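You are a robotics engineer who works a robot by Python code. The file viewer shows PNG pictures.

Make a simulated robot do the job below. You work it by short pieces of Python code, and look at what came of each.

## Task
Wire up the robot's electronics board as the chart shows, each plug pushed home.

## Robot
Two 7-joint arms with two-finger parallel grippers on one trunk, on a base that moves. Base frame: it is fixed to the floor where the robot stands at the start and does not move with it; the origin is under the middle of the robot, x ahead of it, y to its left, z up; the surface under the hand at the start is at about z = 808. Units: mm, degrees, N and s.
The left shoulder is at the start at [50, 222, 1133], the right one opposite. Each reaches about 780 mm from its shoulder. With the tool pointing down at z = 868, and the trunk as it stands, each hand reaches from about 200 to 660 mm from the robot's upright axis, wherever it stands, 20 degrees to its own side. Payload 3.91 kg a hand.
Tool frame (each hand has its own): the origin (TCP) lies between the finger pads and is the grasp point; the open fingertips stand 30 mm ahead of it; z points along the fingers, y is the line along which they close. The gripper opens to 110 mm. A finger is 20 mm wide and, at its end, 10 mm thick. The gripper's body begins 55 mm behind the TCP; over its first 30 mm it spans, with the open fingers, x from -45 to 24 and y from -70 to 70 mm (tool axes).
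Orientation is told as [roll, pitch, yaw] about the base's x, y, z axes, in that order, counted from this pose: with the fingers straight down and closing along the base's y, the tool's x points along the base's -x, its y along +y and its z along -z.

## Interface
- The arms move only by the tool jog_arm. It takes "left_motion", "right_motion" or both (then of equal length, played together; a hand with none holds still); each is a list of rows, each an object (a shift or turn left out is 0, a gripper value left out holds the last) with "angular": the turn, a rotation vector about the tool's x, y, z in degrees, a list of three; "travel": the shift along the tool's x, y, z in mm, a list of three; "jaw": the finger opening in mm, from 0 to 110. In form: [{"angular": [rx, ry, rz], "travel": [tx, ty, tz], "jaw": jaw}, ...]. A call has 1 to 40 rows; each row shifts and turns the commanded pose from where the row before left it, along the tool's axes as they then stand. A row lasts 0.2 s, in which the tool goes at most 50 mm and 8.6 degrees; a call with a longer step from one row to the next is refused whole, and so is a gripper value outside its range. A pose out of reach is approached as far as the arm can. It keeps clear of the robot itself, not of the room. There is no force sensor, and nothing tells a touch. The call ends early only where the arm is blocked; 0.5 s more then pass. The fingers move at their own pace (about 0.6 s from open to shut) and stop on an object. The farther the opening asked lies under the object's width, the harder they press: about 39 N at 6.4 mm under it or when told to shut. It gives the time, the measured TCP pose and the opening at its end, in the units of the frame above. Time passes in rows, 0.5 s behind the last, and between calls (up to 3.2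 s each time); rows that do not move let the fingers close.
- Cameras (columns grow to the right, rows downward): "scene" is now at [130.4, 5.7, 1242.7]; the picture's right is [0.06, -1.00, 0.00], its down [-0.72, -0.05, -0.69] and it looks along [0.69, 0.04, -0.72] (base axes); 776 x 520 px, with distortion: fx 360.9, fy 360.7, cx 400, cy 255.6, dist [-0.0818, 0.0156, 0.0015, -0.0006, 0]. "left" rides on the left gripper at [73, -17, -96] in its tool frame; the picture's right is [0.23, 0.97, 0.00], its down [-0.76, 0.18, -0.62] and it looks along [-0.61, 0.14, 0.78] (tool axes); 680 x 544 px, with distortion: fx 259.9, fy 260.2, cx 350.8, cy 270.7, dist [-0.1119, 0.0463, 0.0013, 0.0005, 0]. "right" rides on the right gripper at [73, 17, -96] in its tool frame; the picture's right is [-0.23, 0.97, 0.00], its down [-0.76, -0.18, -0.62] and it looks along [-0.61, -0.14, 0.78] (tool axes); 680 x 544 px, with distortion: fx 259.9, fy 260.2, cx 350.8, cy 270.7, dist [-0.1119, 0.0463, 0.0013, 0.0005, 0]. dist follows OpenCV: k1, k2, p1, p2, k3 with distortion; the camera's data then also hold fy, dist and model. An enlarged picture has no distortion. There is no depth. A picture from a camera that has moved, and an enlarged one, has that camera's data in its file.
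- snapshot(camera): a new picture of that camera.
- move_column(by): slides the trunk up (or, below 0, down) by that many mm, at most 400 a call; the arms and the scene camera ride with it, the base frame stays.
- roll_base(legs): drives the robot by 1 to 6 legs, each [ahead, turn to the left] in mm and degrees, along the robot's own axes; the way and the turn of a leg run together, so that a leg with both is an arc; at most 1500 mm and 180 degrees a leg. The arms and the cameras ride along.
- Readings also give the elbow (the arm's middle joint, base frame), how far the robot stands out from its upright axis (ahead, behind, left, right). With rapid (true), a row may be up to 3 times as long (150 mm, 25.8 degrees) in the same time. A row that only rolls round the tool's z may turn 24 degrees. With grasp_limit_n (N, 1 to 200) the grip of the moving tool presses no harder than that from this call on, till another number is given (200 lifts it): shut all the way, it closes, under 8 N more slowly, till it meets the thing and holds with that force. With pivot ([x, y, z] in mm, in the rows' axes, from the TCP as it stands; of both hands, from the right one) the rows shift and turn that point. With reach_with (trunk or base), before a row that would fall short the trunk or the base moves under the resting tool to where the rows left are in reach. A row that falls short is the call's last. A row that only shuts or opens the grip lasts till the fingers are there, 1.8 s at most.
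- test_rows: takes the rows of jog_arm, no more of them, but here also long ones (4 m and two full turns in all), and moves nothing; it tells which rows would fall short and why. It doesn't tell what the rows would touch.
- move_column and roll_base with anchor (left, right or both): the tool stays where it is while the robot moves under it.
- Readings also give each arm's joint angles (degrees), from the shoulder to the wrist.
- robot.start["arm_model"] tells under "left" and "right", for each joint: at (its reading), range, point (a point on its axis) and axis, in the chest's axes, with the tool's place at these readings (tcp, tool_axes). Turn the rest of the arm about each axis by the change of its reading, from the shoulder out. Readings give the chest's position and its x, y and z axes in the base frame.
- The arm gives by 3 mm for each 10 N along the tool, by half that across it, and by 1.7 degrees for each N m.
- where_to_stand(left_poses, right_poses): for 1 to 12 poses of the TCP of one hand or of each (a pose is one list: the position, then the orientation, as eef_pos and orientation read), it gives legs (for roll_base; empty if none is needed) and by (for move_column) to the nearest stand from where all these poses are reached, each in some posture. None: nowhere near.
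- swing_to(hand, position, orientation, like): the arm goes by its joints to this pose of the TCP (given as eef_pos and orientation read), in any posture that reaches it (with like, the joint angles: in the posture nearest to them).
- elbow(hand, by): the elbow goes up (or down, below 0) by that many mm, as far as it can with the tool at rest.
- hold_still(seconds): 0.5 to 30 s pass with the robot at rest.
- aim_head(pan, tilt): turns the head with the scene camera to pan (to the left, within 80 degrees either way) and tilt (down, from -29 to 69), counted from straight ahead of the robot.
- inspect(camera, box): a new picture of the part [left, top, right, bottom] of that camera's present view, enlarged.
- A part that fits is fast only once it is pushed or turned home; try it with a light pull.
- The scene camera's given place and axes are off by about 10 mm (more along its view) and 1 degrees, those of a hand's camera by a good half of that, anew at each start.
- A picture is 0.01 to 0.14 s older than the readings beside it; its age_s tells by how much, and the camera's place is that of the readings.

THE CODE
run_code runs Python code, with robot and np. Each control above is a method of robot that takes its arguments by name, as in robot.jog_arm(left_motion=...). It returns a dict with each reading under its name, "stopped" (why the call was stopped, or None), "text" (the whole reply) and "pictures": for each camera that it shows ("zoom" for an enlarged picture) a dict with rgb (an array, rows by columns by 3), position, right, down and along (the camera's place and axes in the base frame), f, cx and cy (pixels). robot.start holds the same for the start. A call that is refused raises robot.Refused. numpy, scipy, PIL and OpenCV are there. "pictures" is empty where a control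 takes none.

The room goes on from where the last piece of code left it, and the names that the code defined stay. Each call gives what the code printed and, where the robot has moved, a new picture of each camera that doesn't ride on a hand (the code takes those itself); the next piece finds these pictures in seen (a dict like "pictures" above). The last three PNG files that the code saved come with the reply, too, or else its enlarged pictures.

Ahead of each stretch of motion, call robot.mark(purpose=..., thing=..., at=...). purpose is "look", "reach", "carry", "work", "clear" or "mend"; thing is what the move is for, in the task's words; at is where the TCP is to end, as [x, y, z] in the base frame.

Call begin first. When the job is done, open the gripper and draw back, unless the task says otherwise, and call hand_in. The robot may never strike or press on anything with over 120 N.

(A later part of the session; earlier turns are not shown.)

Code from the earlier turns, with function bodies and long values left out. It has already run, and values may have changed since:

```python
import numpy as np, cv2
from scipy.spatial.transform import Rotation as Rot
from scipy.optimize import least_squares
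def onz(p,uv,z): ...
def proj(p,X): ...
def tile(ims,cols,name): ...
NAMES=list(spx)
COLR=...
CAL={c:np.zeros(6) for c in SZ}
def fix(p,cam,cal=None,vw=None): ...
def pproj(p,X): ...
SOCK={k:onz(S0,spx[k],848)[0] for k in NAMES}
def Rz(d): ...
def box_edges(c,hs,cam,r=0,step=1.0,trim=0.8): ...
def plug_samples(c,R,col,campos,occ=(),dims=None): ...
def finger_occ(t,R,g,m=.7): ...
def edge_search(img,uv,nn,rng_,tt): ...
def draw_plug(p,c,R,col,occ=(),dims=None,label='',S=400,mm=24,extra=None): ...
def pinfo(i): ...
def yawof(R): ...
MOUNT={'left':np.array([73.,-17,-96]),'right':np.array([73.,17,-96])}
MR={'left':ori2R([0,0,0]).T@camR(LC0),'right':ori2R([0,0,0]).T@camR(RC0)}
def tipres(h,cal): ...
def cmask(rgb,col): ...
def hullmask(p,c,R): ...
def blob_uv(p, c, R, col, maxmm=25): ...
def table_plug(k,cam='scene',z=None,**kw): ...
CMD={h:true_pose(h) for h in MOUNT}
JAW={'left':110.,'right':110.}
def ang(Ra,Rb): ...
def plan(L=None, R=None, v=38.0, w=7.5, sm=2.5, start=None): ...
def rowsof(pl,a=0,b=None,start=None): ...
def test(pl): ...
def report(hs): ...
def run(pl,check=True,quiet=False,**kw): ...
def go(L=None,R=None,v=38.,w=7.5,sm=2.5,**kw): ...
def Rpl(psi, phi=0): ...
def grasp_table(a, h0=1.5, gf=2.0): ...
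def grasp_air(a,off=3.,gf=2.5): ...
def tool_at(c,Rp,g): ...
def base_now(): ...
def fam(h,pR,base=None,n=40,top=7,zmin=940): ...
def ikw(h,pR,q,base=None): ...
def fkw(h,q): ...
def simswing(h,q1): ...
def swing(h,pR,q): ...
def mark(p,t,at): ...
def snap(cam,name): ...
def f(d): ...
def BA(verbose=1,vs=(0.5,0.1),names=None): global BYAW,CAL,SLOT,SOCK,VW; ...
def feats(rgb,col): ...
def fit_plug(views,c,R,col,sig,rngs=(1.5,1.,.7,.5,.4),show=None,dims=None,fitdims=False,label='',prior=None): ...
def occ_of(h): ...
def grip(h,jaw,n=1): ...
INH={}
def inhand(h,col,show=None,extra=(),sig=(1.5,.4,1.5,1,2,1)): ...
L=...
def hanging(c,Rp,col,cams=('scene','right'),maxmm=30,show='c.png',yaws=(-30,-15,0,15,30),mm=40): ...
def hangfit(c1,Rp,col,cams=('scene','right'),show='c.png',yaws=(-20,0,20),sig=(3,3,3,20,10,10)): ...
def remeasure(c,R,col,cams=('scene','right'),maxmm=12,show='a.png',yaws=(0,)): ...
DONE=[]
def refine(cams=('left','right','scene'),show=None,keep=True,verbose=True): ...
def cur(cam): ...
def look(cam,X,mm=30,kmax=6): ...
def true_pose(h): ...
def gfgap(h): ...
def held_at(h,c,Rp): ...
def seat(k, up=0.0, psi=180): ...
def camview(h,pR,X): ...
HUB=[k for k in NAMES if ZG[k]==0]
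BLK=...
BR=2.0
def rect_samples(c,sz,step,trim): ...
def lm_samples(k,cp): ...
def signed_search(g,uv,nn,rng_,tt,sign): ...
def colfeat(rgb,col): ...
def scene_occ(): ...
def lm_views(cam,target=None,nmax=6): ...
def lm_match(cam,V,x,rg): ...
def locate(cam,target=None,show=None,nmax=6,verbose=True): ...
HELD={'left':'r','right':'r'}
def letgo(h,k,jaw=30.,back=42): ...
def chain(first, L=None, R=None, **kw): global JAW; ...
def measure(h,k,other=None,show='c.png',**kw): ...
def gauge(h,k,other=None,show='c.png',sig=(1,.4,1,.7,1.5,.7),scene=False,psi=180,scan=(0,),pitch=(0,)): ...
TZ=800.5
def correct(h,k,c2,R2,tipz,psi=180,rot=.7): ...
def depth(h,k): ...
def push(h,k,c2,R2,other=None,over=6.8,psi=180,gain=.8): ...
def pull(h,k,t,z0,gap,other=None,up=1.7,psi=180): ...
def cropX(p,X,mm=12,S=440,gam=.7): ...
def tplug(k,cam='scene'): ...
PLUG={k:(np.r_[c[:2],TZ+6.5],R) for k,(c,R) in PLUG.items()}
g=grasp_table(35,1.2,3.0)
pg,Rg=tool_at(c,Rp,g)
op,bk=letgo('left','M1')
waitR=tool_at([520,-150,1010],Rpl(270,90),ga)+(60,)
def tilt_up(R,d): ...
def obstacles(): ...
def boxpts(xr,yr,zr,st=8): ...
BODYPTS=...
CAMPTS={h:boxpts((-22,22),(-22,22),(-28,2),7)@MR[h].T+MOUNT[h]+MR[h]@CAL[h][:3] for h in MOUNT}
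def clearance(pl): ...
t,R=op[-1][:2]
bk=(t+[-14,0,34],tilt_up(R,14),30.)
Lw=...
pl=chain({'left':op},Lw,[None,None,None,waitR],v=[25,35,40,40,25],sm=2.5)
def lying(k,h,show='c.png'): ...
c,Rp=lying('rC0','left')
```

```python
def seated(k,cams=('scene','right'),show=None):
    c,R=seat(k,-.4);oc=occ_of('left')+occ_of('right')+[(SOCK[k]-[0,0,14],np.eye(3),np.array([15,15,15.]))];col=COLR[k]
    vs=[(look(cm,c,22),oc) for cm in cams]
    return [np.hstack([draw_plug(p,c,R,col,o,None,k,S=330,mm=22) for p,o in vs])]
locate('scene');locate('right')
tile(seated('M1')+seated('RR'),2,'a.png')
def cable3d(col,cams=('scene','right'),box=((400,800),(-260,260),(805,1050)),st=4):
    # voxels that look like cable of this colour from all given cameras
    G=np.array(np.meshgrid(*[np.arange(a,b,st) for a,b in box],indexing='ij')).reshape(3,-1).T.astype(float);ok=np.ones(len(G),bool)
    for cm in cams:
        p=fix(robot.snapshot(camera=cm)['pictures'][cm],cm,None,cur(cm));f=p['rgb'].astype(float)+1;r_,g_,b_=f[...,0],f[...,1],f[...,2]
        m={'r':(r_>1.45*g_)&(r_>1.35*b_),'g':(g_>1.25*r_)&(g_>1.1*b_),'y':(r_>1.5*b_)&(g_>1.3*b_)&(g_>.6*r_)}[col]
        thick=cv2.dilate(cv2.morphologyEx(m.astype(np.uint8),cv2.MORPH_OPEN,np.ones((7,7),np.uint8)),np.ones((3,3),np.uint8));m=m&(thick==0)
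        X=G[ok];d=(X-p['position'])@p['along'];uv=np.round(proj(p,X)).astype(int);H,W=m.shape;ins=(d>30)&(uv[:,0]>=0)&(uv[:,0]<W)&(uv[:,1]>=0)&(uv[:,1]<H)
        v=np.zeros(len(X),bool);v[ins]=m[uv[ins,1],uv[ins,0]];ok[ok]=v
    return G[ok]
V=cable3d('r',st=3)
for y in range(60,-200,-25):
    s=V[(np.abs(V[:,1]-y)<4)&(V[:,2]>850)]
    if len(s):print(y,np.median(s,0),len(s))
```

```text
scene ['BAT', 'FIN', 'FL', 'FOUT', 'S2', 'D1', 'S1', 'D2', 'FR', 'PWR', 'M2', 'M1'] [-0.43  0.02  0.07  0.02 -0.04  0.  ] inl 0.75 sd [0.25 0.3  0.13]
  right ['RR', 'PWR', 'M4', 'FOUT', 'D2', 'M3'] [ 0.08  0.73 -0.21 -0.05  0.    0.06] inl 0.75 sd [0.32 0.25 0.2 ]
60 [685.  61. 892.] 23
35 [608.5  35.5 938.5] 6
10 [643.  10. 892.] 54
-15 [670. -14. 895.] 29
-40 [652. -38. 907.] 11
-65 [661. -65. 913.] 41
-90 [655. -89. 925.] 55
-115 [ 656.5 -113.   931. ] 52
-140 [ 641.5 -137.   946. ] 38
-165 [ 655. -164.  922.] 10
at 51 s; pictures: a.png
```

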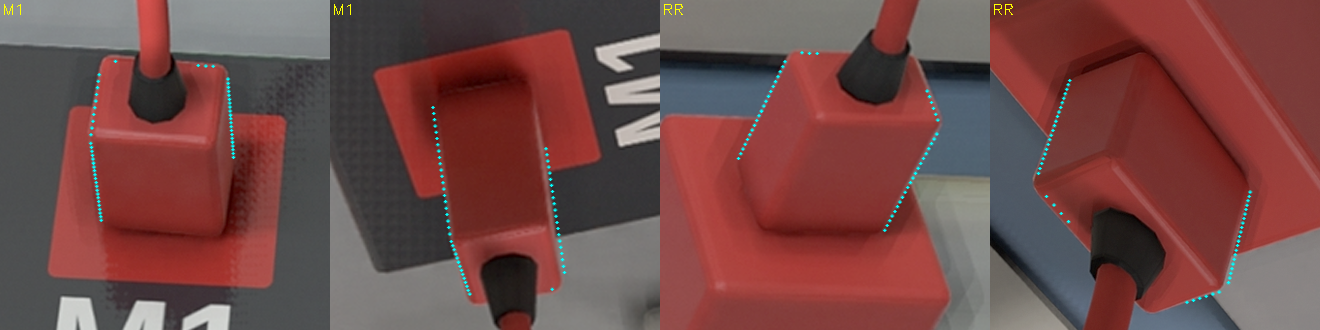

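```python
DZ={'pad':0.,'blk':0.}
def lm_samples(k,cp):
    col=COLR[k];out=[]
    if k not in DONE:out.append(rect_samples(SOCK[k],SLOT[col],.7,.8)+('slot',))
    if k in HUB:out.append(rect_samples(SOCK[k]+[0,0,DZ['pad']],BLK['pad'],1.5,3)+('pad',))
    else:
        d=BLK[col];Q=Rz(BYAW);c=SOCK[k]-[0,0,d[2]/2-DZ['blk']];e=box_edges(np.zeros(3),d/2,Q.T@(cp-c),BR,1.5,1.5);e=[x for x in e if x[0][2]>-d[2]/2+5]
        out.append((np.array([x[0] for x in e])@Q.T+c,np.array([x[1] for x in e])@Q.T,np.array([x[2] for x in e])@Q.T,'blk'))
    return out
refine(('scene','right'));BA(1,vs=(.7,.15));refine(('scene','right'),keep=False)
Vs={cam:lm_views(cam,None,20) for cam in('scene','right')}
for rep in range(3):
    acc={}
    for cam in Vs:
        V=[(k,pz,[s for s in lm_samples(k,fix(pz,cam,None,cur(cam))['position']) if s[3]!='slot'],a,b) for k,pz,S,a,b in Vs[cam] if COLR[k]!='w' or k in HUB]
        for k,kind,pz,P,m,nn,N,sc in lm_match(cam,V,cur(cam),[1.2,.8,.6][rep]):
            p=fix(pz,cam,None,cur(cam));uv=pproj(p,P);side=np.sign(P-SOCK[k])*(np.abs(P-SOCK[k])>BLK['pad' if kind=='pad' else COLR[k]]/2-2.5);side[:,2]=0
            A=np.array([((pproj(p,P+e)-uv)*nn).sum(1)/.01/sc for e in (side*[.005,0,0],side*[0,.005,0],np.array([0,0,.01]))]).T;acc.setdefault(kind,[]).append(np.c_[A,((m-uv)*nn).sum(1)/sc])
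    for c in acc:
        A=np.vstack(acc[c]);s=least_squares(lambda d:A[:,:3]@d-A[:,3],[0,0,0],loss='cauchy',f_scale=.15);DZ[c]+=s.x[2]
        for kk in(['pad'] if c=='pad' else 'rygw'):BLK[kk][:2]+=s.x[:2]
        if rep==2:print(c,BLK['pad' if c=='pad' else 'r'],DZ[c],(np.abs(s.fun)<.15).mean().round(2))
def seatfit(k,cams=('scene','right')):
    c,R=seat(k,0);col=COLR[k];oc=occ_of('left')+occ_of('right')+[(SOCK[k]-[0,0,12],np.eye(3),np.array([16,16,15.]))]
    vs=[(look(cm,c,22),oc) for cm in cams];c2,R2,i=fit_plug(vs,c,R,col,[1.5,.5,.5,1,1,1],rngs=(1.2,.9,.6,.4,.3),label=k)
    print(' ',k,'offset from flush',c2-c,'sd',i['sd'][:3],'inl',i['inl']);return i['ims']
tile(seatfit('M1')+seatfit('RR'),4,'a.png')
c,R=PLUG['rC1'];vs=[(look(cm,c,22),()) for cm in('scene','right')];c2,R2,i=fit_plug(vs,c,R,'r',[3,3,3,1,1,3]);print('rC1',c2,i['inl'])
```

```text
scene ['M2', 'M3', 'M4', 'S1', 'S2', 'D1', 'D2', 'PWR', 'FL', 'BAT', 'FIN', 'FOUT', 'FR', 'RL', 'COL', 'RNG', 'ARM', 'CLAW'] [-0.08  0.12  0.01  0.    0.01 -0.  ] max px 1.3 sd [0.26 0.29 0.16]
  right ['M2', 'M3', 'M4', 'S1', 'S2', 'D1', 'D2', 'BAT', 'FIN', 'FOUT', 'RL', 'COL', 'RNG', 'ARM'] [-0.02  0.66 -0.27 -0.06  0.03 -0.01] max px 1.0 sd [0.29 0.16 0.21]
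rms 0.46 yaw -0.06 {'scene': array([-5.12,  1.27, 21.39, -0.43, -0.52,  0.38]), 'left': array([ 1.57, -1.11,  8.56, -0.05,  0.03,  0.37]), 'right': array([-6.58, -3.29, -2.63,  0.2 , -0.06,  0.03])} M1 [540.42  53.61 838.45] RR [ 641.58 -186.01  846.42]
  scene ['M2', 'M3', 'M4', 'S1', 'S2', 'D1', 'D2', 'PWR', 'FL', 'BAT', 'FIN', 'FOUT', 'FR', 'RL', 'COL', 'RNG', 'ARM', 'CLAW'] [-0.02  0.09 -0.01  0.    0.01  0.  ] max px 1.3 sd [0.25 0.29 0.16]
  right ['M2', 'M3', 'M4', 'S1', 'S2', 'D1', 'D2', 'BAT', 'FIN', 'FOUT', 'COL', 'RNG', 'ARM'] [ 0.1   0.1  -0.28 -0.07  0.02 -0.02] max px 1.0 sd [0.31 0.17 0.22]
blk [31.71 31.7  43.  ] -0.34383447730447103 0.63
pad [26.46 30.48  0.  ] -0.4369790228031433 0.84
  M1 offset from flush [ 0.13 -0.12  0.06] sd [0.27 0.08 0.07] inl 0.75
  RR offset from flush [ 0.24 -0.14 -0.46] sd [0.13 0.04 0.07] inl 0.78
rC1 [785.65 -42.51 806.45] 0.76
at 51 s; pictures: a.png
```

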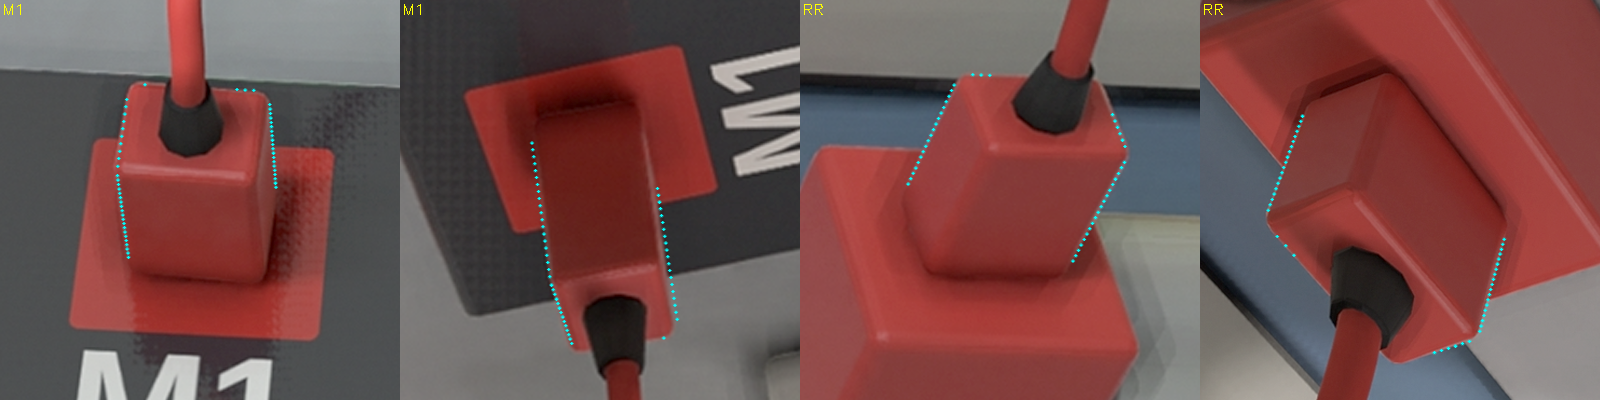

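```python
TZ=800.
def pick(h,c,Rp,g,col,jaw=32.):
    e=true_pose(h)[0]-CMD[h][0];c=np.r_[c[:2]-e[:2],TZ+6.5-.5];pg,Rg=tool_at(c,Rp,g)
    pl=plan(**{'L' if h=='left' else 'R':[(pg,Rg,jaw)]},v=12,sm=1.5);pl[h]+=[(pg,Rg,jaw),(pg,Rg,5.),(pg,Rg,5.)];clearance(pl);run(pl)
    INH[h]=(-g[1].T@g[0],g[1].T);HELD[h]=col
    ih,i=inhand(h,col,'c.png',sig=(1.5,.4,.3,.3,.5,.7));print('  in hand',ih[0],'planned',INH[h][0],i['inl']);INH[h]=ih;print('  gf',gfgap(h))
pick('left',c,Rp,g,'r')
A=lambda c,psi,phi:held_at('left',c,Rpl(psi,phi))
L=[A([765,347,835],93,0),A([764,305,900],92,18),A([764,185,1010],90,65),A([768,25,1095],90,90),A([755,18,1190],90,90),A([680,25,1262],90,90),A([562,30,1262],90,90)]
pl=plan(L,v=[20,35,38,35,30,30,26],sm=4);clearance(pl);print(test(pl))
```

```text
clear left 38 {'finger': (0.0, 34, [757, -108, 847]), 'body': (0.0, 21, [752, -114, 935]), 'cam': (0.0, 33, [751, -109, 952])}
NOT RUN: left hand would fall short: row 8, 9, 11, 12, 13, 14, 15, 16, 17, 18, 19, 20, 21, 22, 23, 24, 25, 26, 27, 28, 29, 30, 31, 32, 33, 34 (row 8: the arm is stretched; short by 13.0 mm and 0.0 degrees; no clear posture reaches the last pose from here; with reach_with the robot looks for a place from which the rows are in reach)
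Traceback (most recent call last):
  File "code60", line 8, in <module>
    pick('left',c,Rp,g,'r')
    ~~~~^^^^^^^^^^^^^^^^^^^
  File "code60", line 5, in pick
    pl=plan(**{'L' if h=='left' else 'R':[(pg,Rg,jaw)]},v=12,sm=1.5);pl[h]+=[(pg,Rg,jaw),(pg,Rg,5.),(pg,Rg,5.)];clearance(pl);run(pl)
                                                                                                                              ~~~^^^^
  File "code24", line 43, in run
    if 'every row' not in t:print('NOT RUN:',t);raise RuntimeError(t)
                                                ^^^^^^^^^^^^^^^^^^^^^
RuntimeError: left hand would fall short: row 8, 9, 11, 12, 13, 14, 15, 16, 17, 18, 19, 20, 21, 22, 23, 24, 25, 26, 27, 28, 29, 30, 31, 32, 33, 34 (row 8: the arm is stretched; short by 13.0 mm and 0.0 degrees; no clear posture reaches the last pose from here; with reach_with the robot looks for a place from which the rows are in reach)
at 51 s; pictures: scene
```

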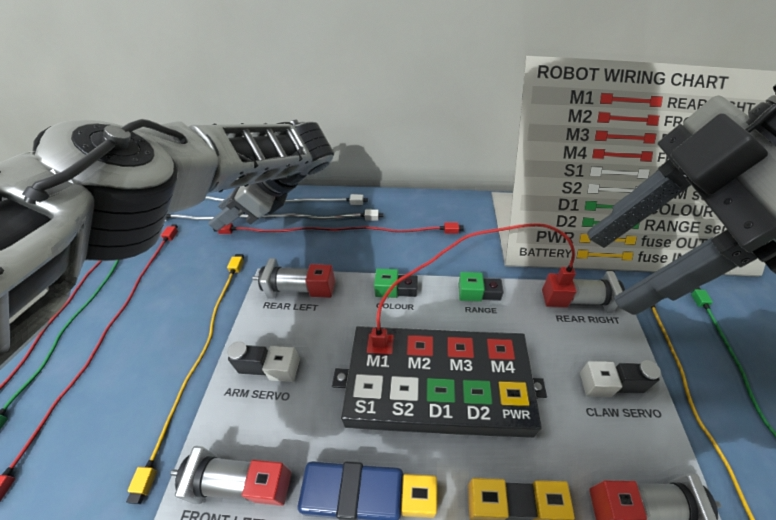

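```python
def pick(h,k,g,jaw=32.,yaw=None):
    c,Rp=lying(k,h,'b.png');col=k[0]
    if yaw is not None:Rp=Rz(yaw)
    e=true_pose(h)[0]-CMD[h][0];c=np.r_[c[:2]-e[:2],TZ+6.5-.5];pg,Rg=tool_at(c,Rp,g)
    assert np.linalg.norm(pg-CMD[h][0])<60 and np.linalg.norm((pg-CMD[h][0])[:2])<12,(pg,CMD[h][0])
    pl=plan(**{'L' if h=='left' else 'R':[(pg,Rg,jaw)]},v=12,sm=1.5);pl[h]+=[(pg,Rg,jaw),(pg,Rg,5.),(pg,Rg,5.)];clearance(pl);run(pl)
    INH[h]=(-g[1].T@g[0],g[1].T);HELD[h]=col
    ih,i=inhand(h,col,'c.png',sig=(1.5,.4,.3,.3,.5,.7));print('  in hand',ih[0],'planned',INH[h][0],i['inl']);INH[h]=ih;print('  gf',gfgap(h))
g=grasp_table(35,1.2,3.0);pick('left','rC0',g)
A=lambda c,psi,phi:held_at('left',c,Rpl(psi,phi))
L=[A([765,347,835],93,0),A([764,305,900],92,18),A([764,185,1010],90,65),A([768,25,1095],90,90),A([755,18,1190],90,90),A([680,25,1262],90,90),A([562,30,1262],90,90)]
pl=plan(L,v=[20,35,38,35,30,30,26],sm=4);clearance(pl);print(test(pl))
```

```text
rC0 [765.11 351.83 807.  ] shift [-0.16 -0.71 -0.  ] yaw 92.9 inl 0.84
 clear left 7 {'finger': (2.1, 7, [783, 350, 802]), 'body': (23.4, 7, [712, 266, 825]), 'cam': (103.9, 4, [737, 273, 921])}
rows 7 t 52.8 chest z 1131.1
 left: cmd [765.33 330.09 826.1 ] err [ 0.73 -0.54  0.31] rot [-0.14  0.14 -0.2 ] eef-err [ 0.57  1.11 -0.1 ] gap 15.9 q [  77    6 -123   26   66  -90  -58] elb [ 521  238 1056]
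  in hand [-3.39 -0.26 30.21] planned [-4.24  0.   28.98] 0.76
  gf (np.float64(4.47), np.float64(11.08))
 clear left 31 {'finger': (4.8, 1, [783, 349, 805]), 'body': (25.8, 1, [712, 265, 828]), 'cam': (105.6, 1, [737, 272, 924])}
every row is in reach
at 53 s; pictures: scene, b.png, c.png
```

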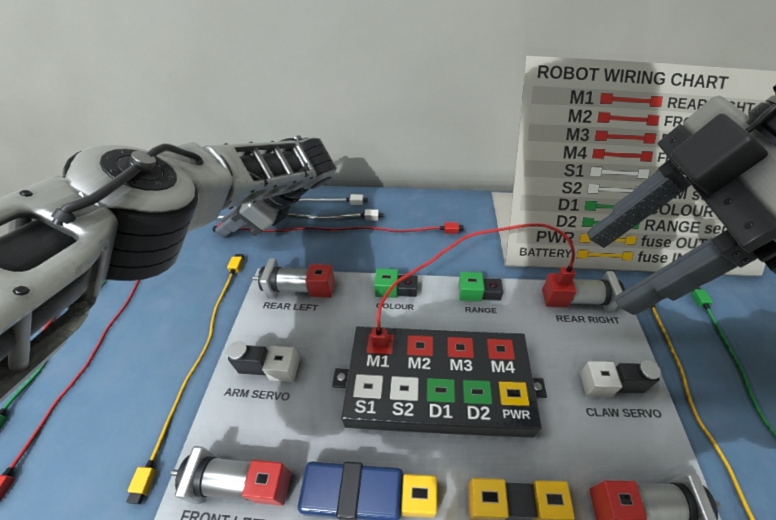

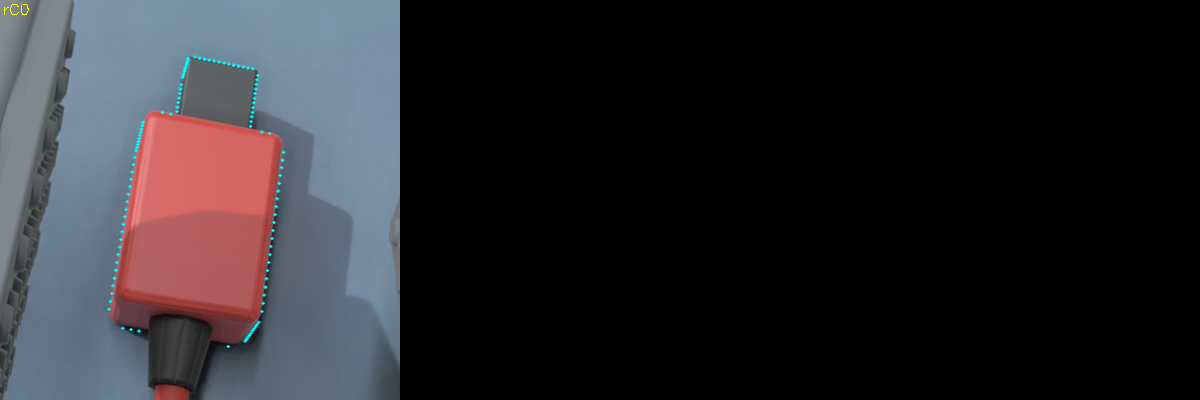

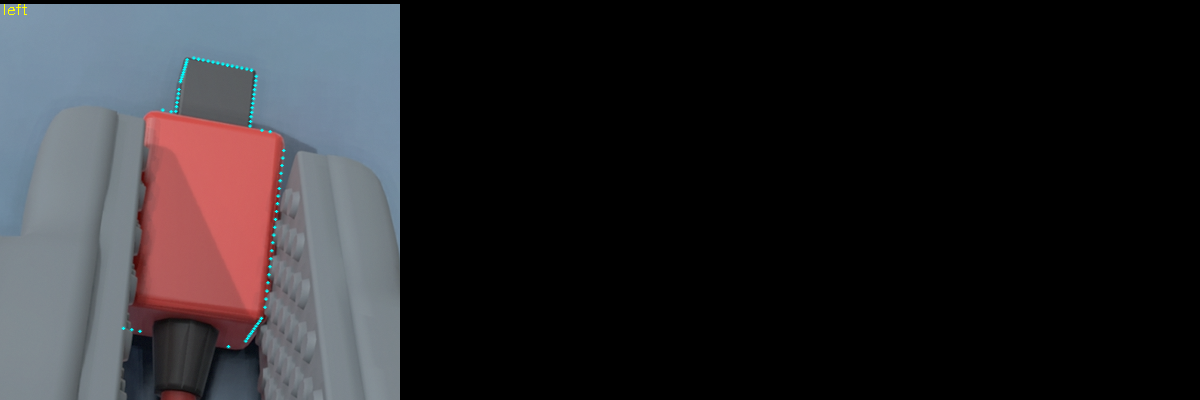

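```python
mark('carry','red lead for M3 - rear left motor',L[-1][0]);run(pl)
snap('right','a.png');
```

```text
rows 31 t 59.5 chest z 1131.2
 left: cmd [ 562.31   50.15 1284.77] err [ 1.   -2.11 -0.86] rot [0.19 0.28 0.04] eef-err [ 1.99 -0.65 -0.97] gap 15.8 q [118  31 -68  85 129 -94 -18] elb [ 462  359 1261]
at 60 s; pictures: scene, a.png
```

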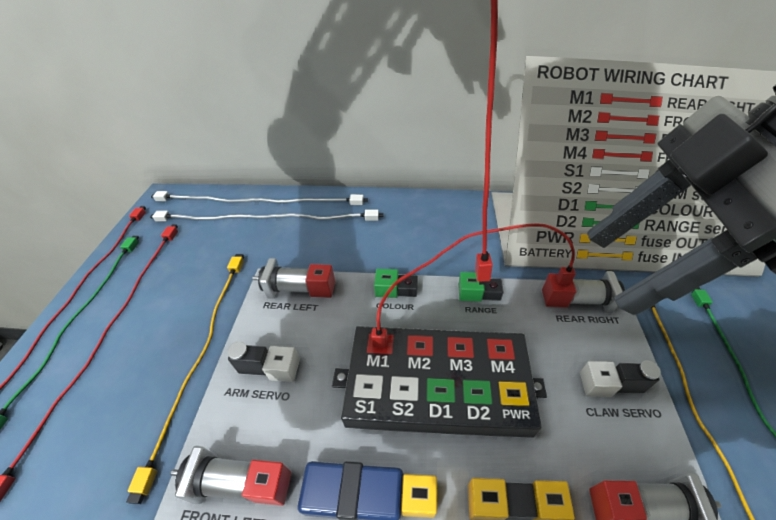

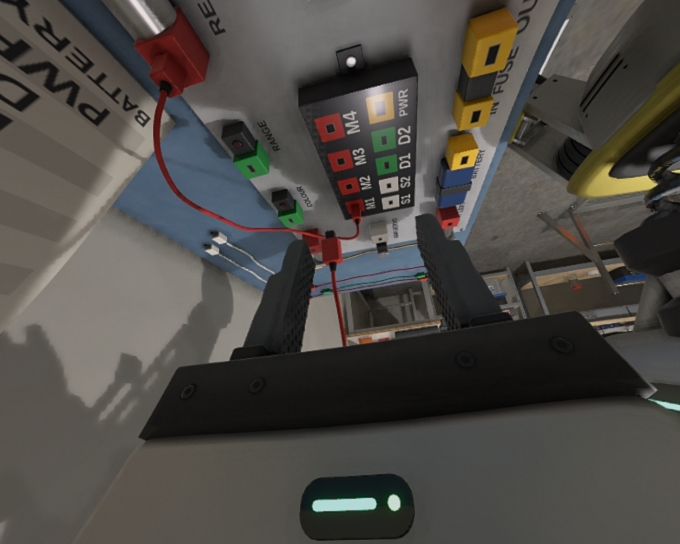

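```python
locate('scene');locate('right');snap('scene','a.png');snap('right','b.png')
cB,RB=remeasure(np.array([562,-15,957.]),Rpl(270,90),'r',maxmm=30,show='c.png',yaws=(-15,0,15))
```

```text
scene ['BAT', 'FIN', 'FL', 'FOUT', 'S2', 'D1', 'S1', 'D2', 'FR', 'PWR', 'M2', 'M1'] [-0.04  0.12  0.04 -0.    0.    0.  ] inl 0.87 sd [0.24 0.29 0.12]
  right ['RR', 'PWR', 'M4', 'FOUT', 'D2', 'M3'] [ 0.17  0.1  -0.24 -0.07  0.01 -0.02] inl 0.94 sd [0.3  0.23 0.19]
 blob [564.79 -23.96 955.48] [0.18 0.18] [0.79, 0.89]
 plug [564.91 -23.86 955.8 ] nose [-0.  0. -1.] top-face yaw -86.3 inl 0.84 sd [0.06 0.04 0.03 0.32 0.17 0.2 ]
at 63 s; pictures: a.png, b.png, c.png
```

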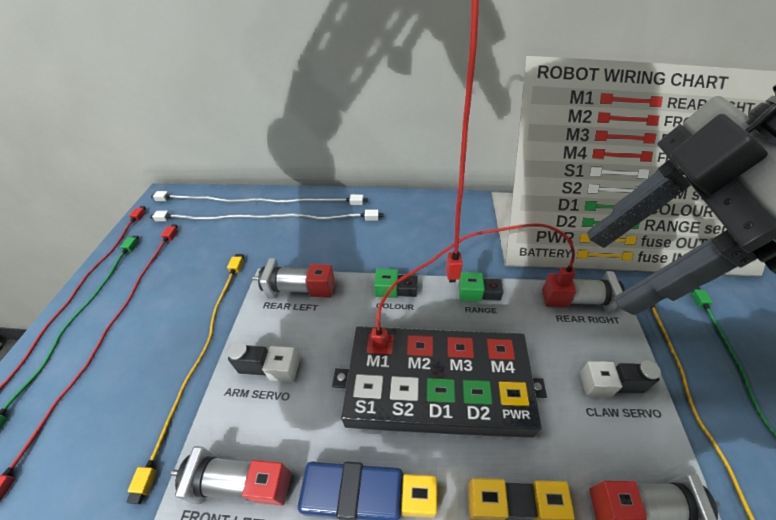

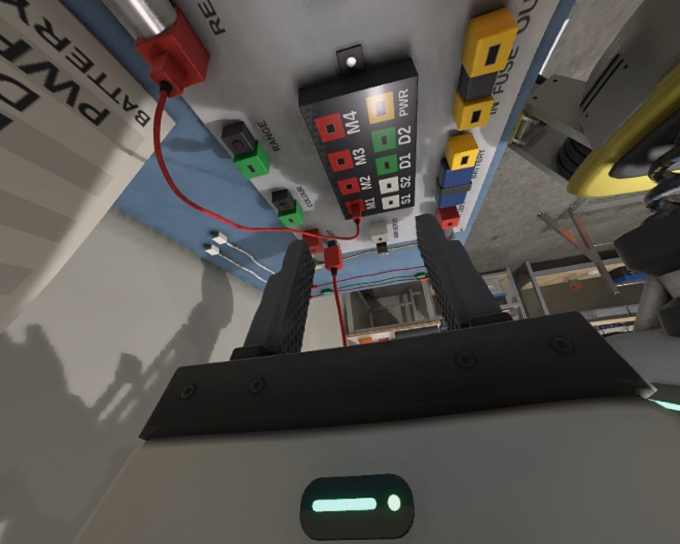

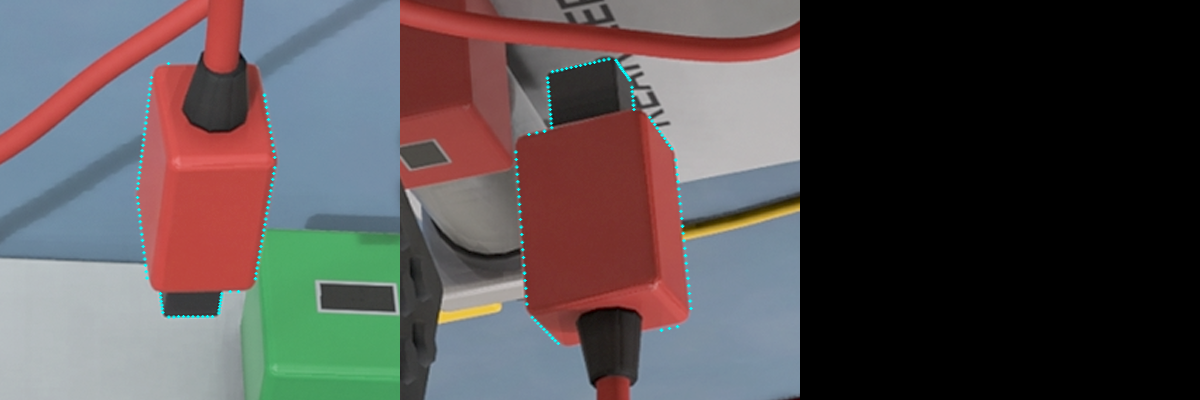

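```python
ga=grasp_air(30,3.,3.5)
def take(h,cB,RB,col,g,back=24,via=None,cams=None):
    cams=cams or ('scene',h);pg,Rg=tool_at(cB,RB,g);key='L' if h=='left' else 'R';d=RB[:,2]
    ws=(via or [])+[(pg+d*back+[0,0,back*.4],Rg,42.)];pl=plan(**{key:ws},v=32,sm=2.5);clearance(pl);run(pl)
    for cm in cams:locate(cm,verbose=False)
    return remeasure(cB,RB,col,cams,show='a.png')
def take2(h,cB,RB,col,g,lead=(0,0,-.3)):
    key='L' if h=='left' else 'R';e=true_pose(h)[0]-CMD[h][0];pg,Rg=tool_at(cB+lead-e,RB,g);assert np.linalg.norm(pg-CMD[h][0])<50
    pl=plan(**{key:[(pg,Rg,30.)]},v=14,sm=1.5);pl[h]+=[(pg,Rg,30.),(pg,Rg,5.),(pg,Rg,5.)];run(pl)
    locate(h,verbose=False);locate('scene',verbose=False);t,R=true_pose(h);HELD[h]=col
    INH[h]=(R.T@(cB+lead-t),g[1].T);print('  expected',INH[h][0])
    INH[h],i=inhand(h,col,'b.png',extra=('scene',),sig=(1.5,1,.7,.7,1.5,.7));print('  in hand',INH[h][0],i['inl'],'gf',gfgap(h))
mark('reach','other plug of the red lead',tool_at(cB,RB,ga)[0])
cB,RB=take('right',cB,RB,'r',ga)
take2('right',cB,RB,'r',ga)
```

```text
clear right 7 {'finger': (119.8, 7, [546, -52, 958]), 'body': (134.9, 7, [627, -92, 1023]), 'cam': (139.2, 7, [582, -183, 1008])}
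rows 7 t 65.2 chest z 1131.2
 right: cmd [567.16 -57.17 987.8 ] err [-1.08  3.18 -0.77] rot [-0.2   0.04 -0.02] eef-err [ 0.04 -0.23 -0.5 ] gap 41.9 q [ 71  40 -64 114  95 -81 -23] elb [ 458 -402 1062]
 blob [565.61 -19.67 954.87] [0.01 0.01] [0.83, 0.9]
 plug [565.7  -19.66 954.89] nose [-0.    0.01 -1.  ] top-face yaw -86.1 inl 0.87 sd [0.04 0.02 0.03 0.24 0.17 0.12]
rows 7 t 67.0 chest z 1131.2
 right: cmd [566.42 -30.83 977.91] err [1.28 1.13 0.26] rot [-0.04  0.   -0.2 ] eef-err [0.08 1.53 0.29] gap 15.8 q [ 71  36 -65 113  91 -79 -21] elb [ 467 -381 1055]
  expected [ 2.76  0.51 25.73]
  in hand [ 2.42 -0.12 25.87] 0.67 gf (np.float64(4.67), np.float64(4.57))
at 67 s; pictures: scene, a.png, b.png
```

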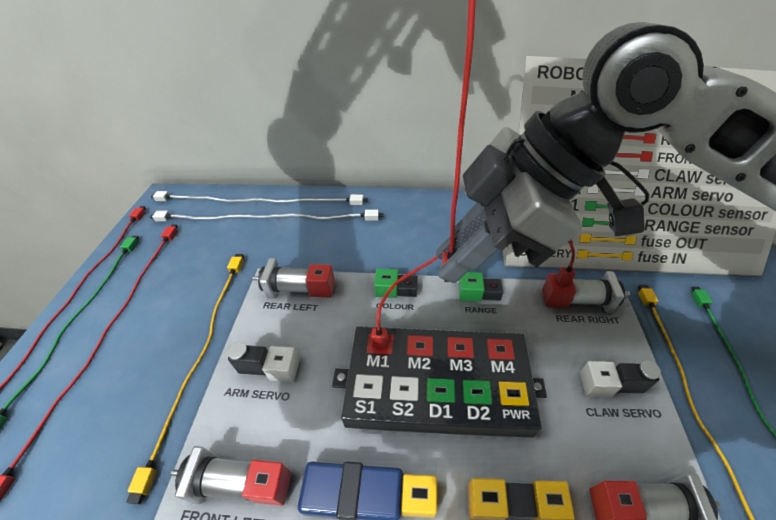

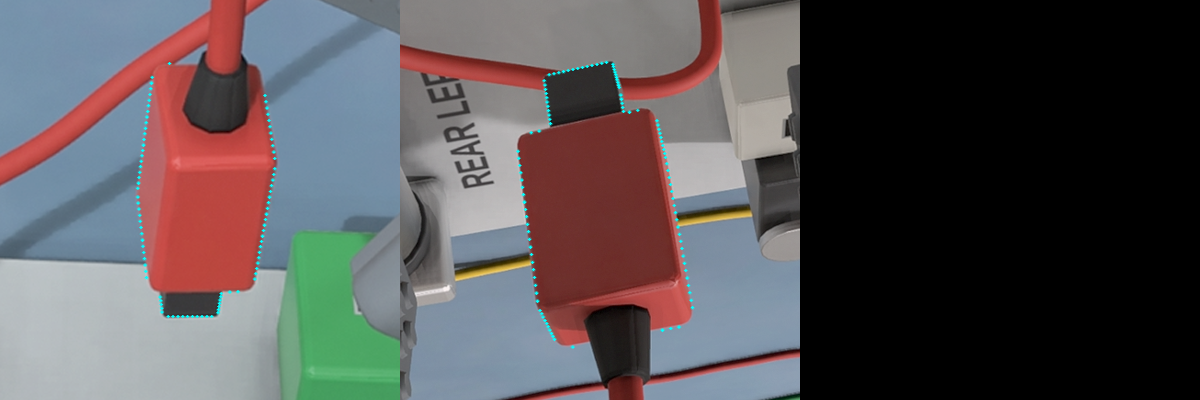

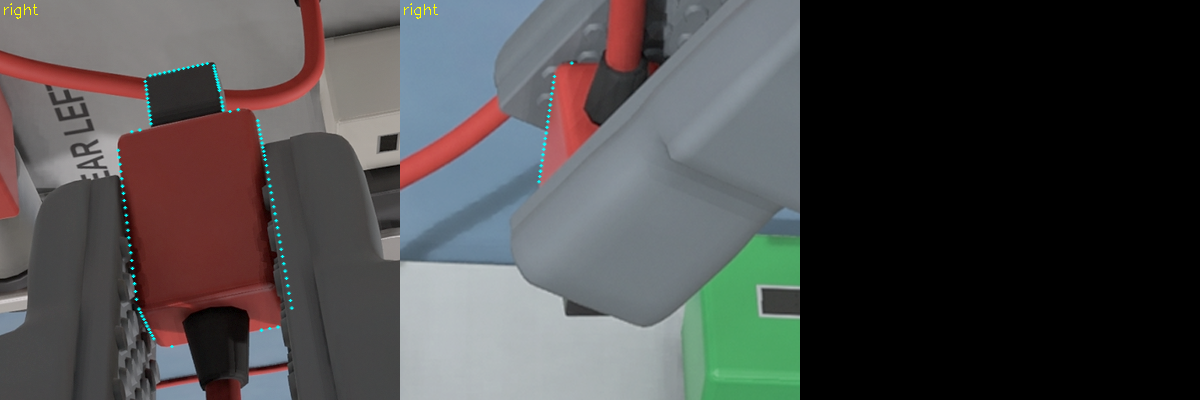

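```python
H=lambda h,c,psi,phi=90:held_at(h,c,Rpl(psi,phi))
Lw=[H('left',[590,90,1100],98),H('left',[618,145,925],115),H('left',[620,150,910],115)]
print(camview('left',Lw[-1],SOCK['M3']+[0,0,5]))
Rw=[H('right',[552,-35,935],235),held_at('right',*seat('M3',32)),held_at('right',*seat('M3',12.5))]
pl=plan(Lw,Rw,v=[38,38,12],sm=3);clearance(pl)
mark('carry','red plug to M3',Rw[-1][0]);run(pl)
c2,R2,ih=measure('right','M3','left',scan=(-2,0,2));snap('left','a.png');snap('right','b.png');os_=None
```

```text
('uv', array([188., 204.]), 'blocked', False, 'elev 22 az -92 dist 326')
 clear left 18 {'finger': (57.5, 18, [623, 164, 904]), 'body': (110.1, 18, [616, 217, 964]), 'cam': (103.2, 18, [531, 249, 947])}
 clear right 18 {'finger': (18.5, 18, [537, -61, 857]), 'body': (75.0, 18, [506, 14, 931]), 'cam': (69.8, 18, [404, -50, 908])}
rows 18 t 71.0 chest z 1131.5
 left: cmd [611.77 168.4  932.77] err [-0.3  -1.9  -0.07] rot [ 0.11  0.24 -0.08] eef-err [ 0.13 -0.8   0.23] gap 15.8 q [ 79  64 -86 116  93 -53 -16] elb [ 376  481 1106]
 right: cmd [529.9  -42.41 886.66] err [ 0.   -0.17  0.8 ] rot [ 0.16 -0.25  0.21] eef-err [0.8  0.71 0.04] gap 15.9 q [  62   24  -84  130   36 -105   94] elb [ 478 -324 1003]
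 M3: tip-socket [-0.43  0.19  4.59] tilt [-0.17 -0.92 -0.23] gap under body 13.49 | moved in hand [-0.44 -0.14  1.29] sd [0.07 0.09 0.17 0.45 0.52 0.29] inl 0.74 n 99
  in hand [ 3.32  0.04 24.86] err [0.49 0.03 0.54]
at 71 s; pictures: scene, c.png, a.png, b.png
```

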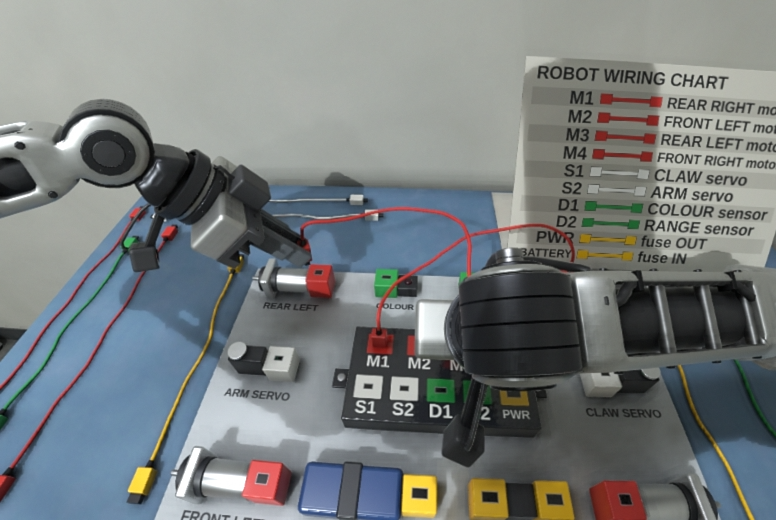

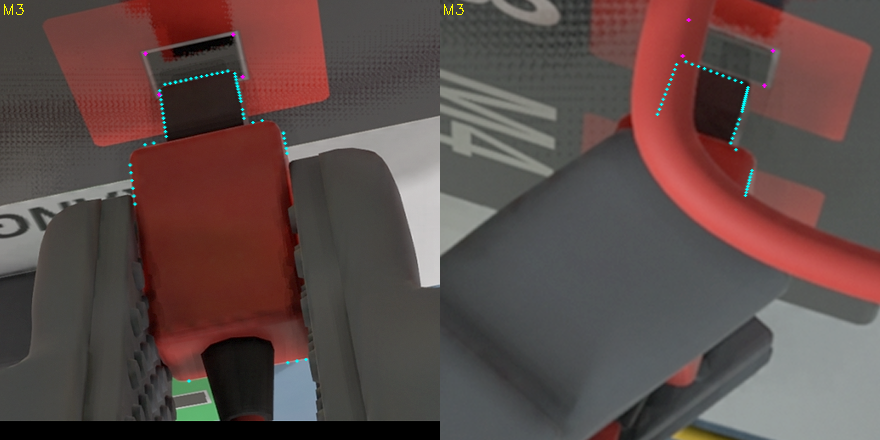

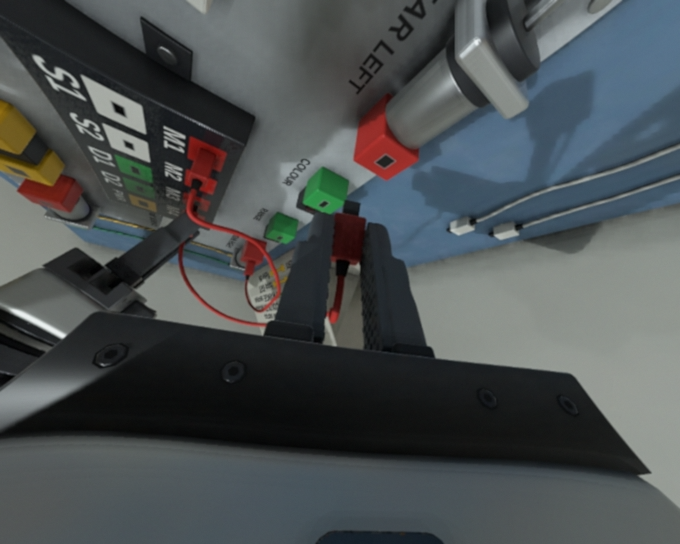

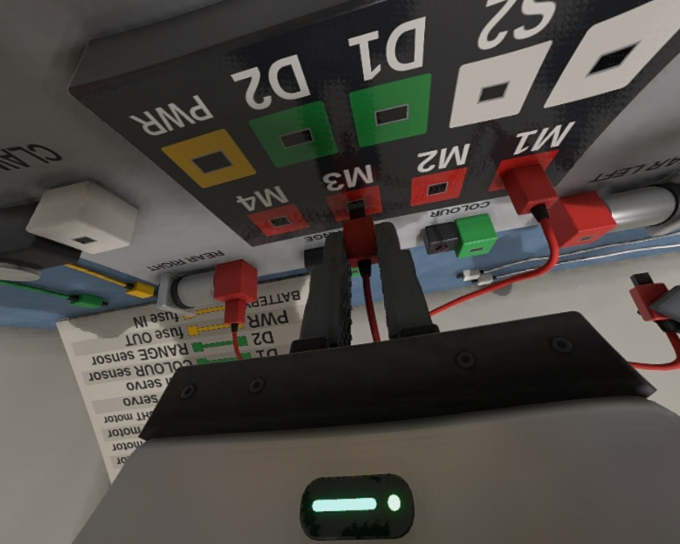

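```python
INH['right']=ih;mark('work','red plug into M3',CMD['right'][0]-[0,0,14])
pr_=push('right','M3',c2,R2,'left');measure('right','M3','left',show='a.png')
if pr_[2]<.3:o=pull('right','M3',*pr_,'left')
```

```text
entered [-0.25 -0.04 -3.67]
  pressed: tip [-0.18  0.08 -8.98] gap -0.09 err [-0.66  0.26  7.9 ]
 M3: tip-socket [-0.36 -0.06 -8.88] tilt [-0.9  -0.81 -0.06] gap under body 0.01 | moved in hand [-0.09 -0.03  0.04] sd [0.14 0.09 0.26 0.63 1.33 0.51] inl 0.85 n 25
  in hand [ 3.32  0.07 24.76] err [-0.66  0.26  7.92]
  pulled: tip [-0.27  0.09 -8.9 ] gap -0.00
 M3: tip-socket [-0.46 -0.01 -8.82] tilt [-0.87 -0.08 -0.01] gap under body 0.07 | moved in hand [-0.05 -0.05  0.05] sd [0.14 0.1  0.25 0.65 1.28 0.53] inl 0.88 n 25
  in hand [ 3.34  0.09 24.79] err [ 0.65  0.32 -0.98]
at 74 s; pictures: scene, a.png, c.png
```

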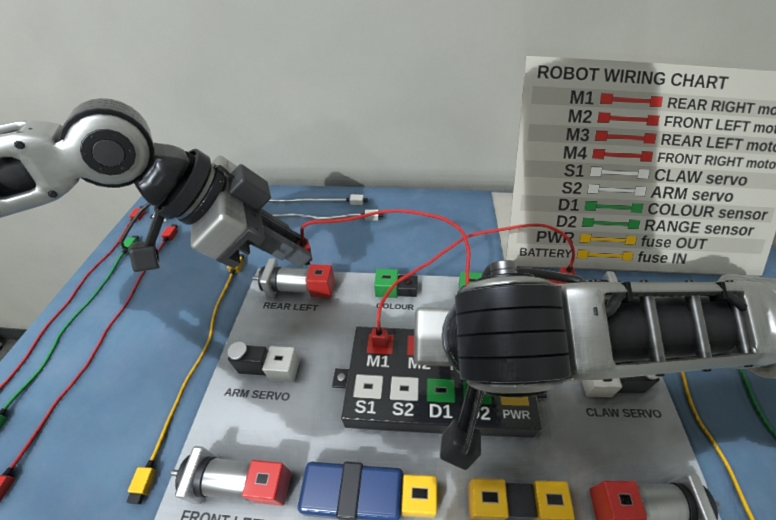

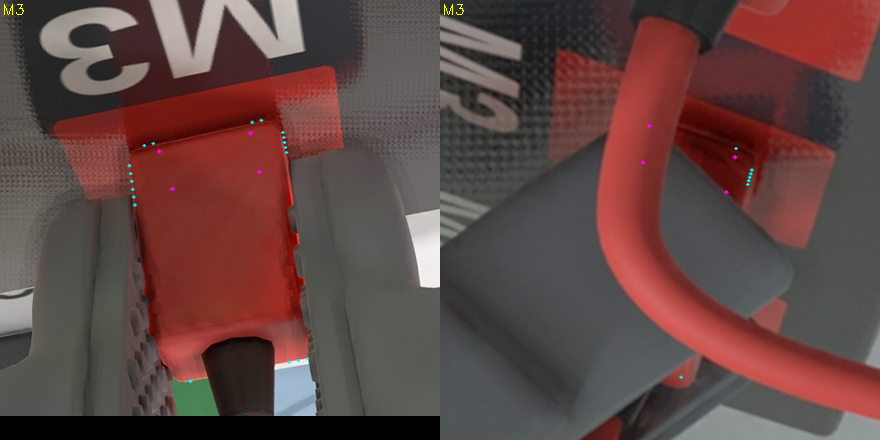

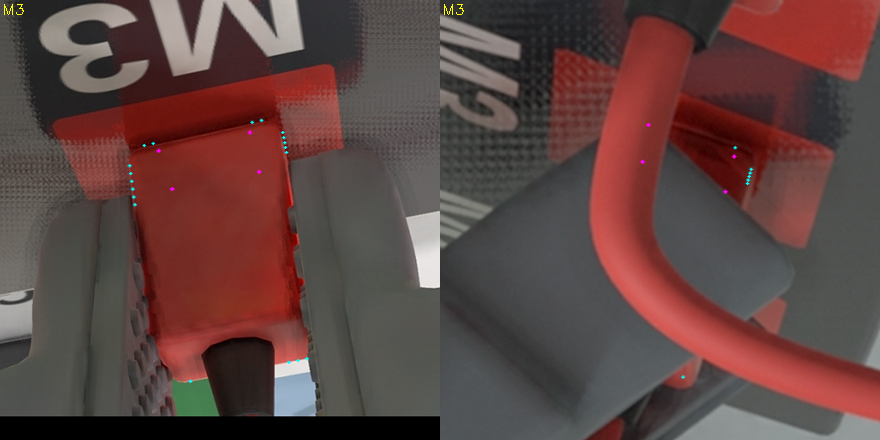

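```python
t,z0,gap=pr_;R=CMD['right'][1]
run({'right':[(np.r_[t[:2],z0-z]+[.1*max(0,z-8),0,0],R,5.) for z in(12,17,20.5)]},check=False,quiet=True)
d,gap2=depth('right','M3');print(d,gap2);measure('right','M3','left',show='a.png')
o=pull('right','M3',t,z0,gap2,'left')
```

```text
[-0.12  0.14 -9.04] -0.14822154921182573
 M3: tip-socket [-0.28 -0.04 -8.98] tilt [-0.95 -1.21 -0.11] gap under body -0.09 | moved in hand [-0.05 -0.01  0.07] sd [0.13 0.1  0.25 0.64 1.3  0.53] inl 0.83 n 23
  in hand [ 3.36  0.05 24.78] err [-1.23  0.32 11.91]
  pulled: tip [-0.24  0.14 -7.94] gap 0.96
 M3: tip-socket [-0.46  0.08 -7.91] tilt [-0.47 -0.4  -0.22] gap under body 0.99 | moved in hand [-0.03 -0.01  0.17] sd [0.15 0.1  0.28 0.63 1.43 0.53] inl 0.8 n 24
  in hand [ 3.46  0.05 24.75] err [0.64 0.24 0.02]
at 76 s; pictures: scene, a.png, c.png
```

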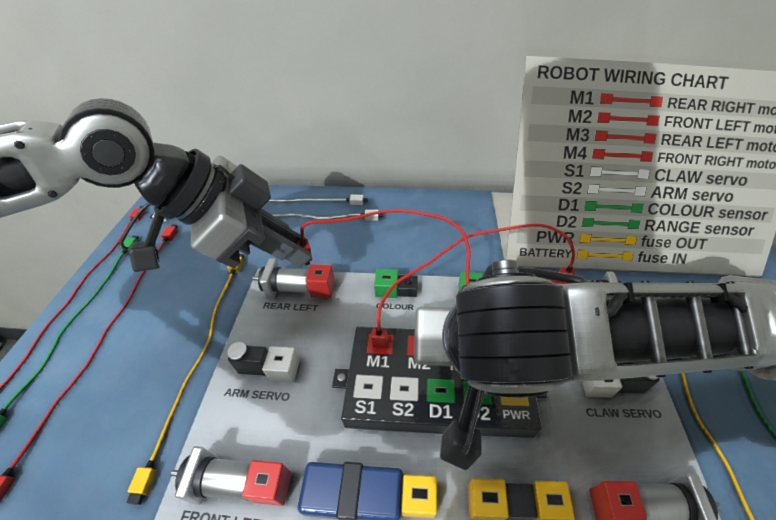

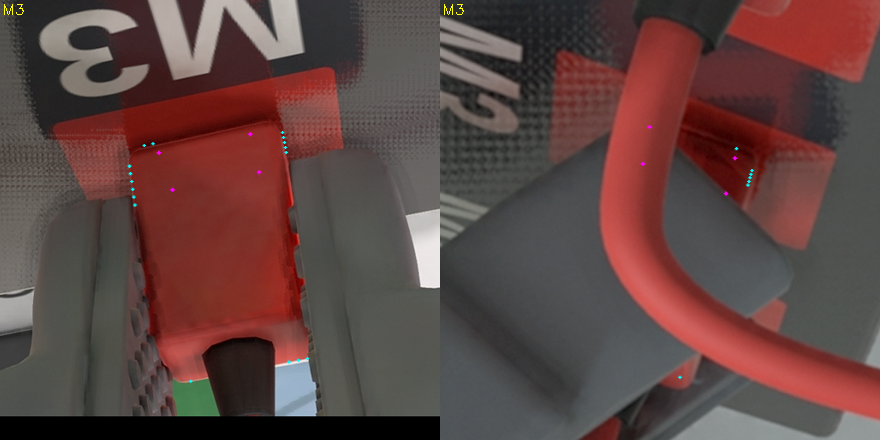

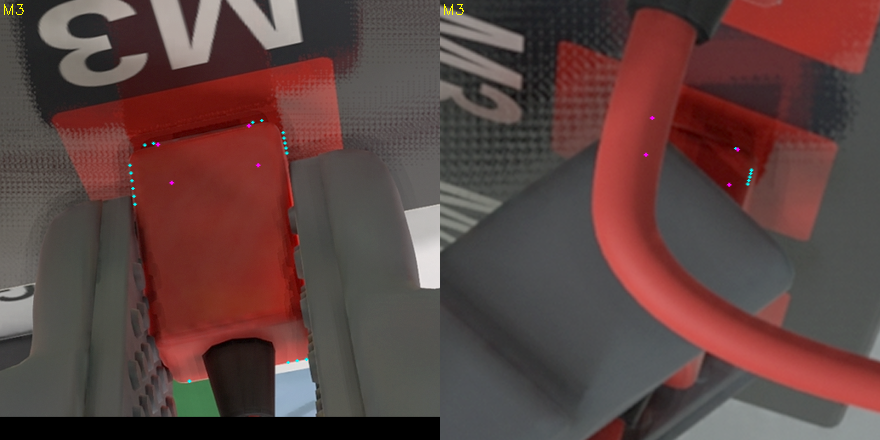

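```python
def pull(h,k,t,z0,gap,other=None,up=1.1,psi=180):
    t1,R=CMD[h];J=JAW[h];tg=np.r_[t[:2],z0-8.9+gap+up]
    run({h:[(t1+(tg-t1)*s,R,J) for s in(.35,.65,.85,.95,1)]},check=False,quiet=True)
    d,g2=depth(h,k);print('  pulled: tip',d,'gap %.2f (was %.2f)'%(g2,gap));o=measure(h,k,other,psi=psi);return g2-gap
t1,R=CMD['right'];mark('mend','red plug in M3',t1)
run({'right':[(t1+[0,0,z],R,5.) for z in(2.5,5.5,8.5,10)]},check=False,quiet=True)
c2,R2,ih=measure('right','M3','left',show='a.png')
```

```text
M3: tip-socket [-0.9  -0.01  2.77] tilt [-0.91 -1.02 -0.55] gap under body 11.66 | moved in hand [-0.13  0.03  0.22] sd [0.06 0.09 0.17 0.43 0.51 0.28] inl 0.77 n 97
  in hand [ 3.45  0.01 24.64] err [-0.04  0.36  0.56]
at 78 s; pictures: scene, a.png
```

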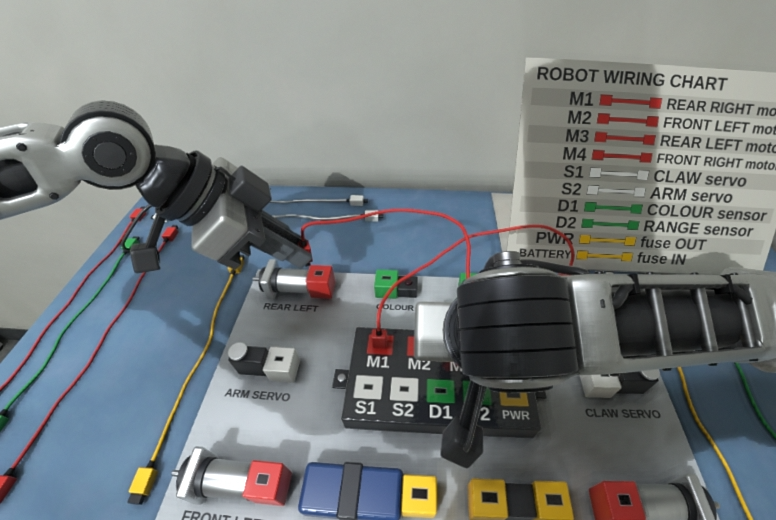

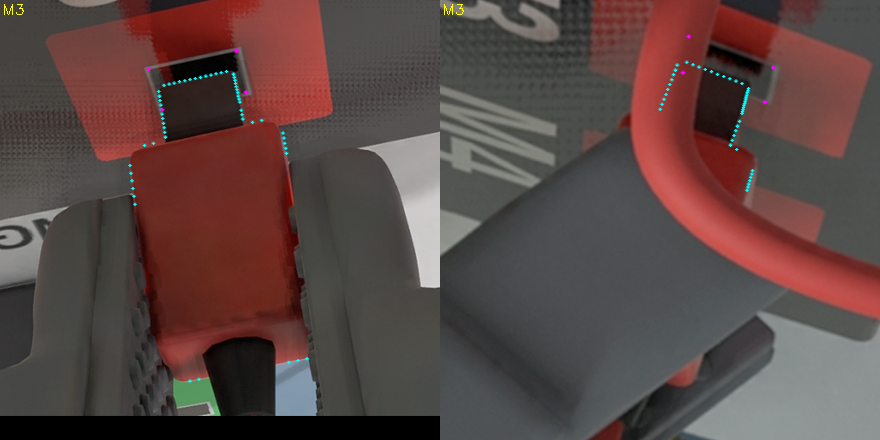

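```python
INH['right']=ih;mark('work','red plug into M3',CMD['right'][0]-[0,0,12])
pr_=push('right','M3',c2,R2,'left',gain=.7)
if pr_[2]<.3:print('moved',pull('right','M3',*pr_,'left'))
```

```text
entered [-0.3  -0.08 -3.63]
  pressed: tip [-0.26 -0.07 -8.89] gap -0.00 err [-1.18  0.32  8.  ]
  pulled: tip [-0.33 -0.09 -8.81] gap 0.08 (was -0.00)
 M3: tip-socket [-0.38 -0.12 -8.8 ] tilt [-1.41 -0.76 -0.25] gap under body 0.09 | moved in hand [-0.   -0.13 -0.02] sd [0.13 0.09 0.26 0.64 1.32 0.48] inl 0.96 n 26
  in hand [ 3.43  0.14 24.65] err [-0.05  0.31 -0.43]
moved 0.08429030088507261
at 82 s; pictures: scene, c.png
```

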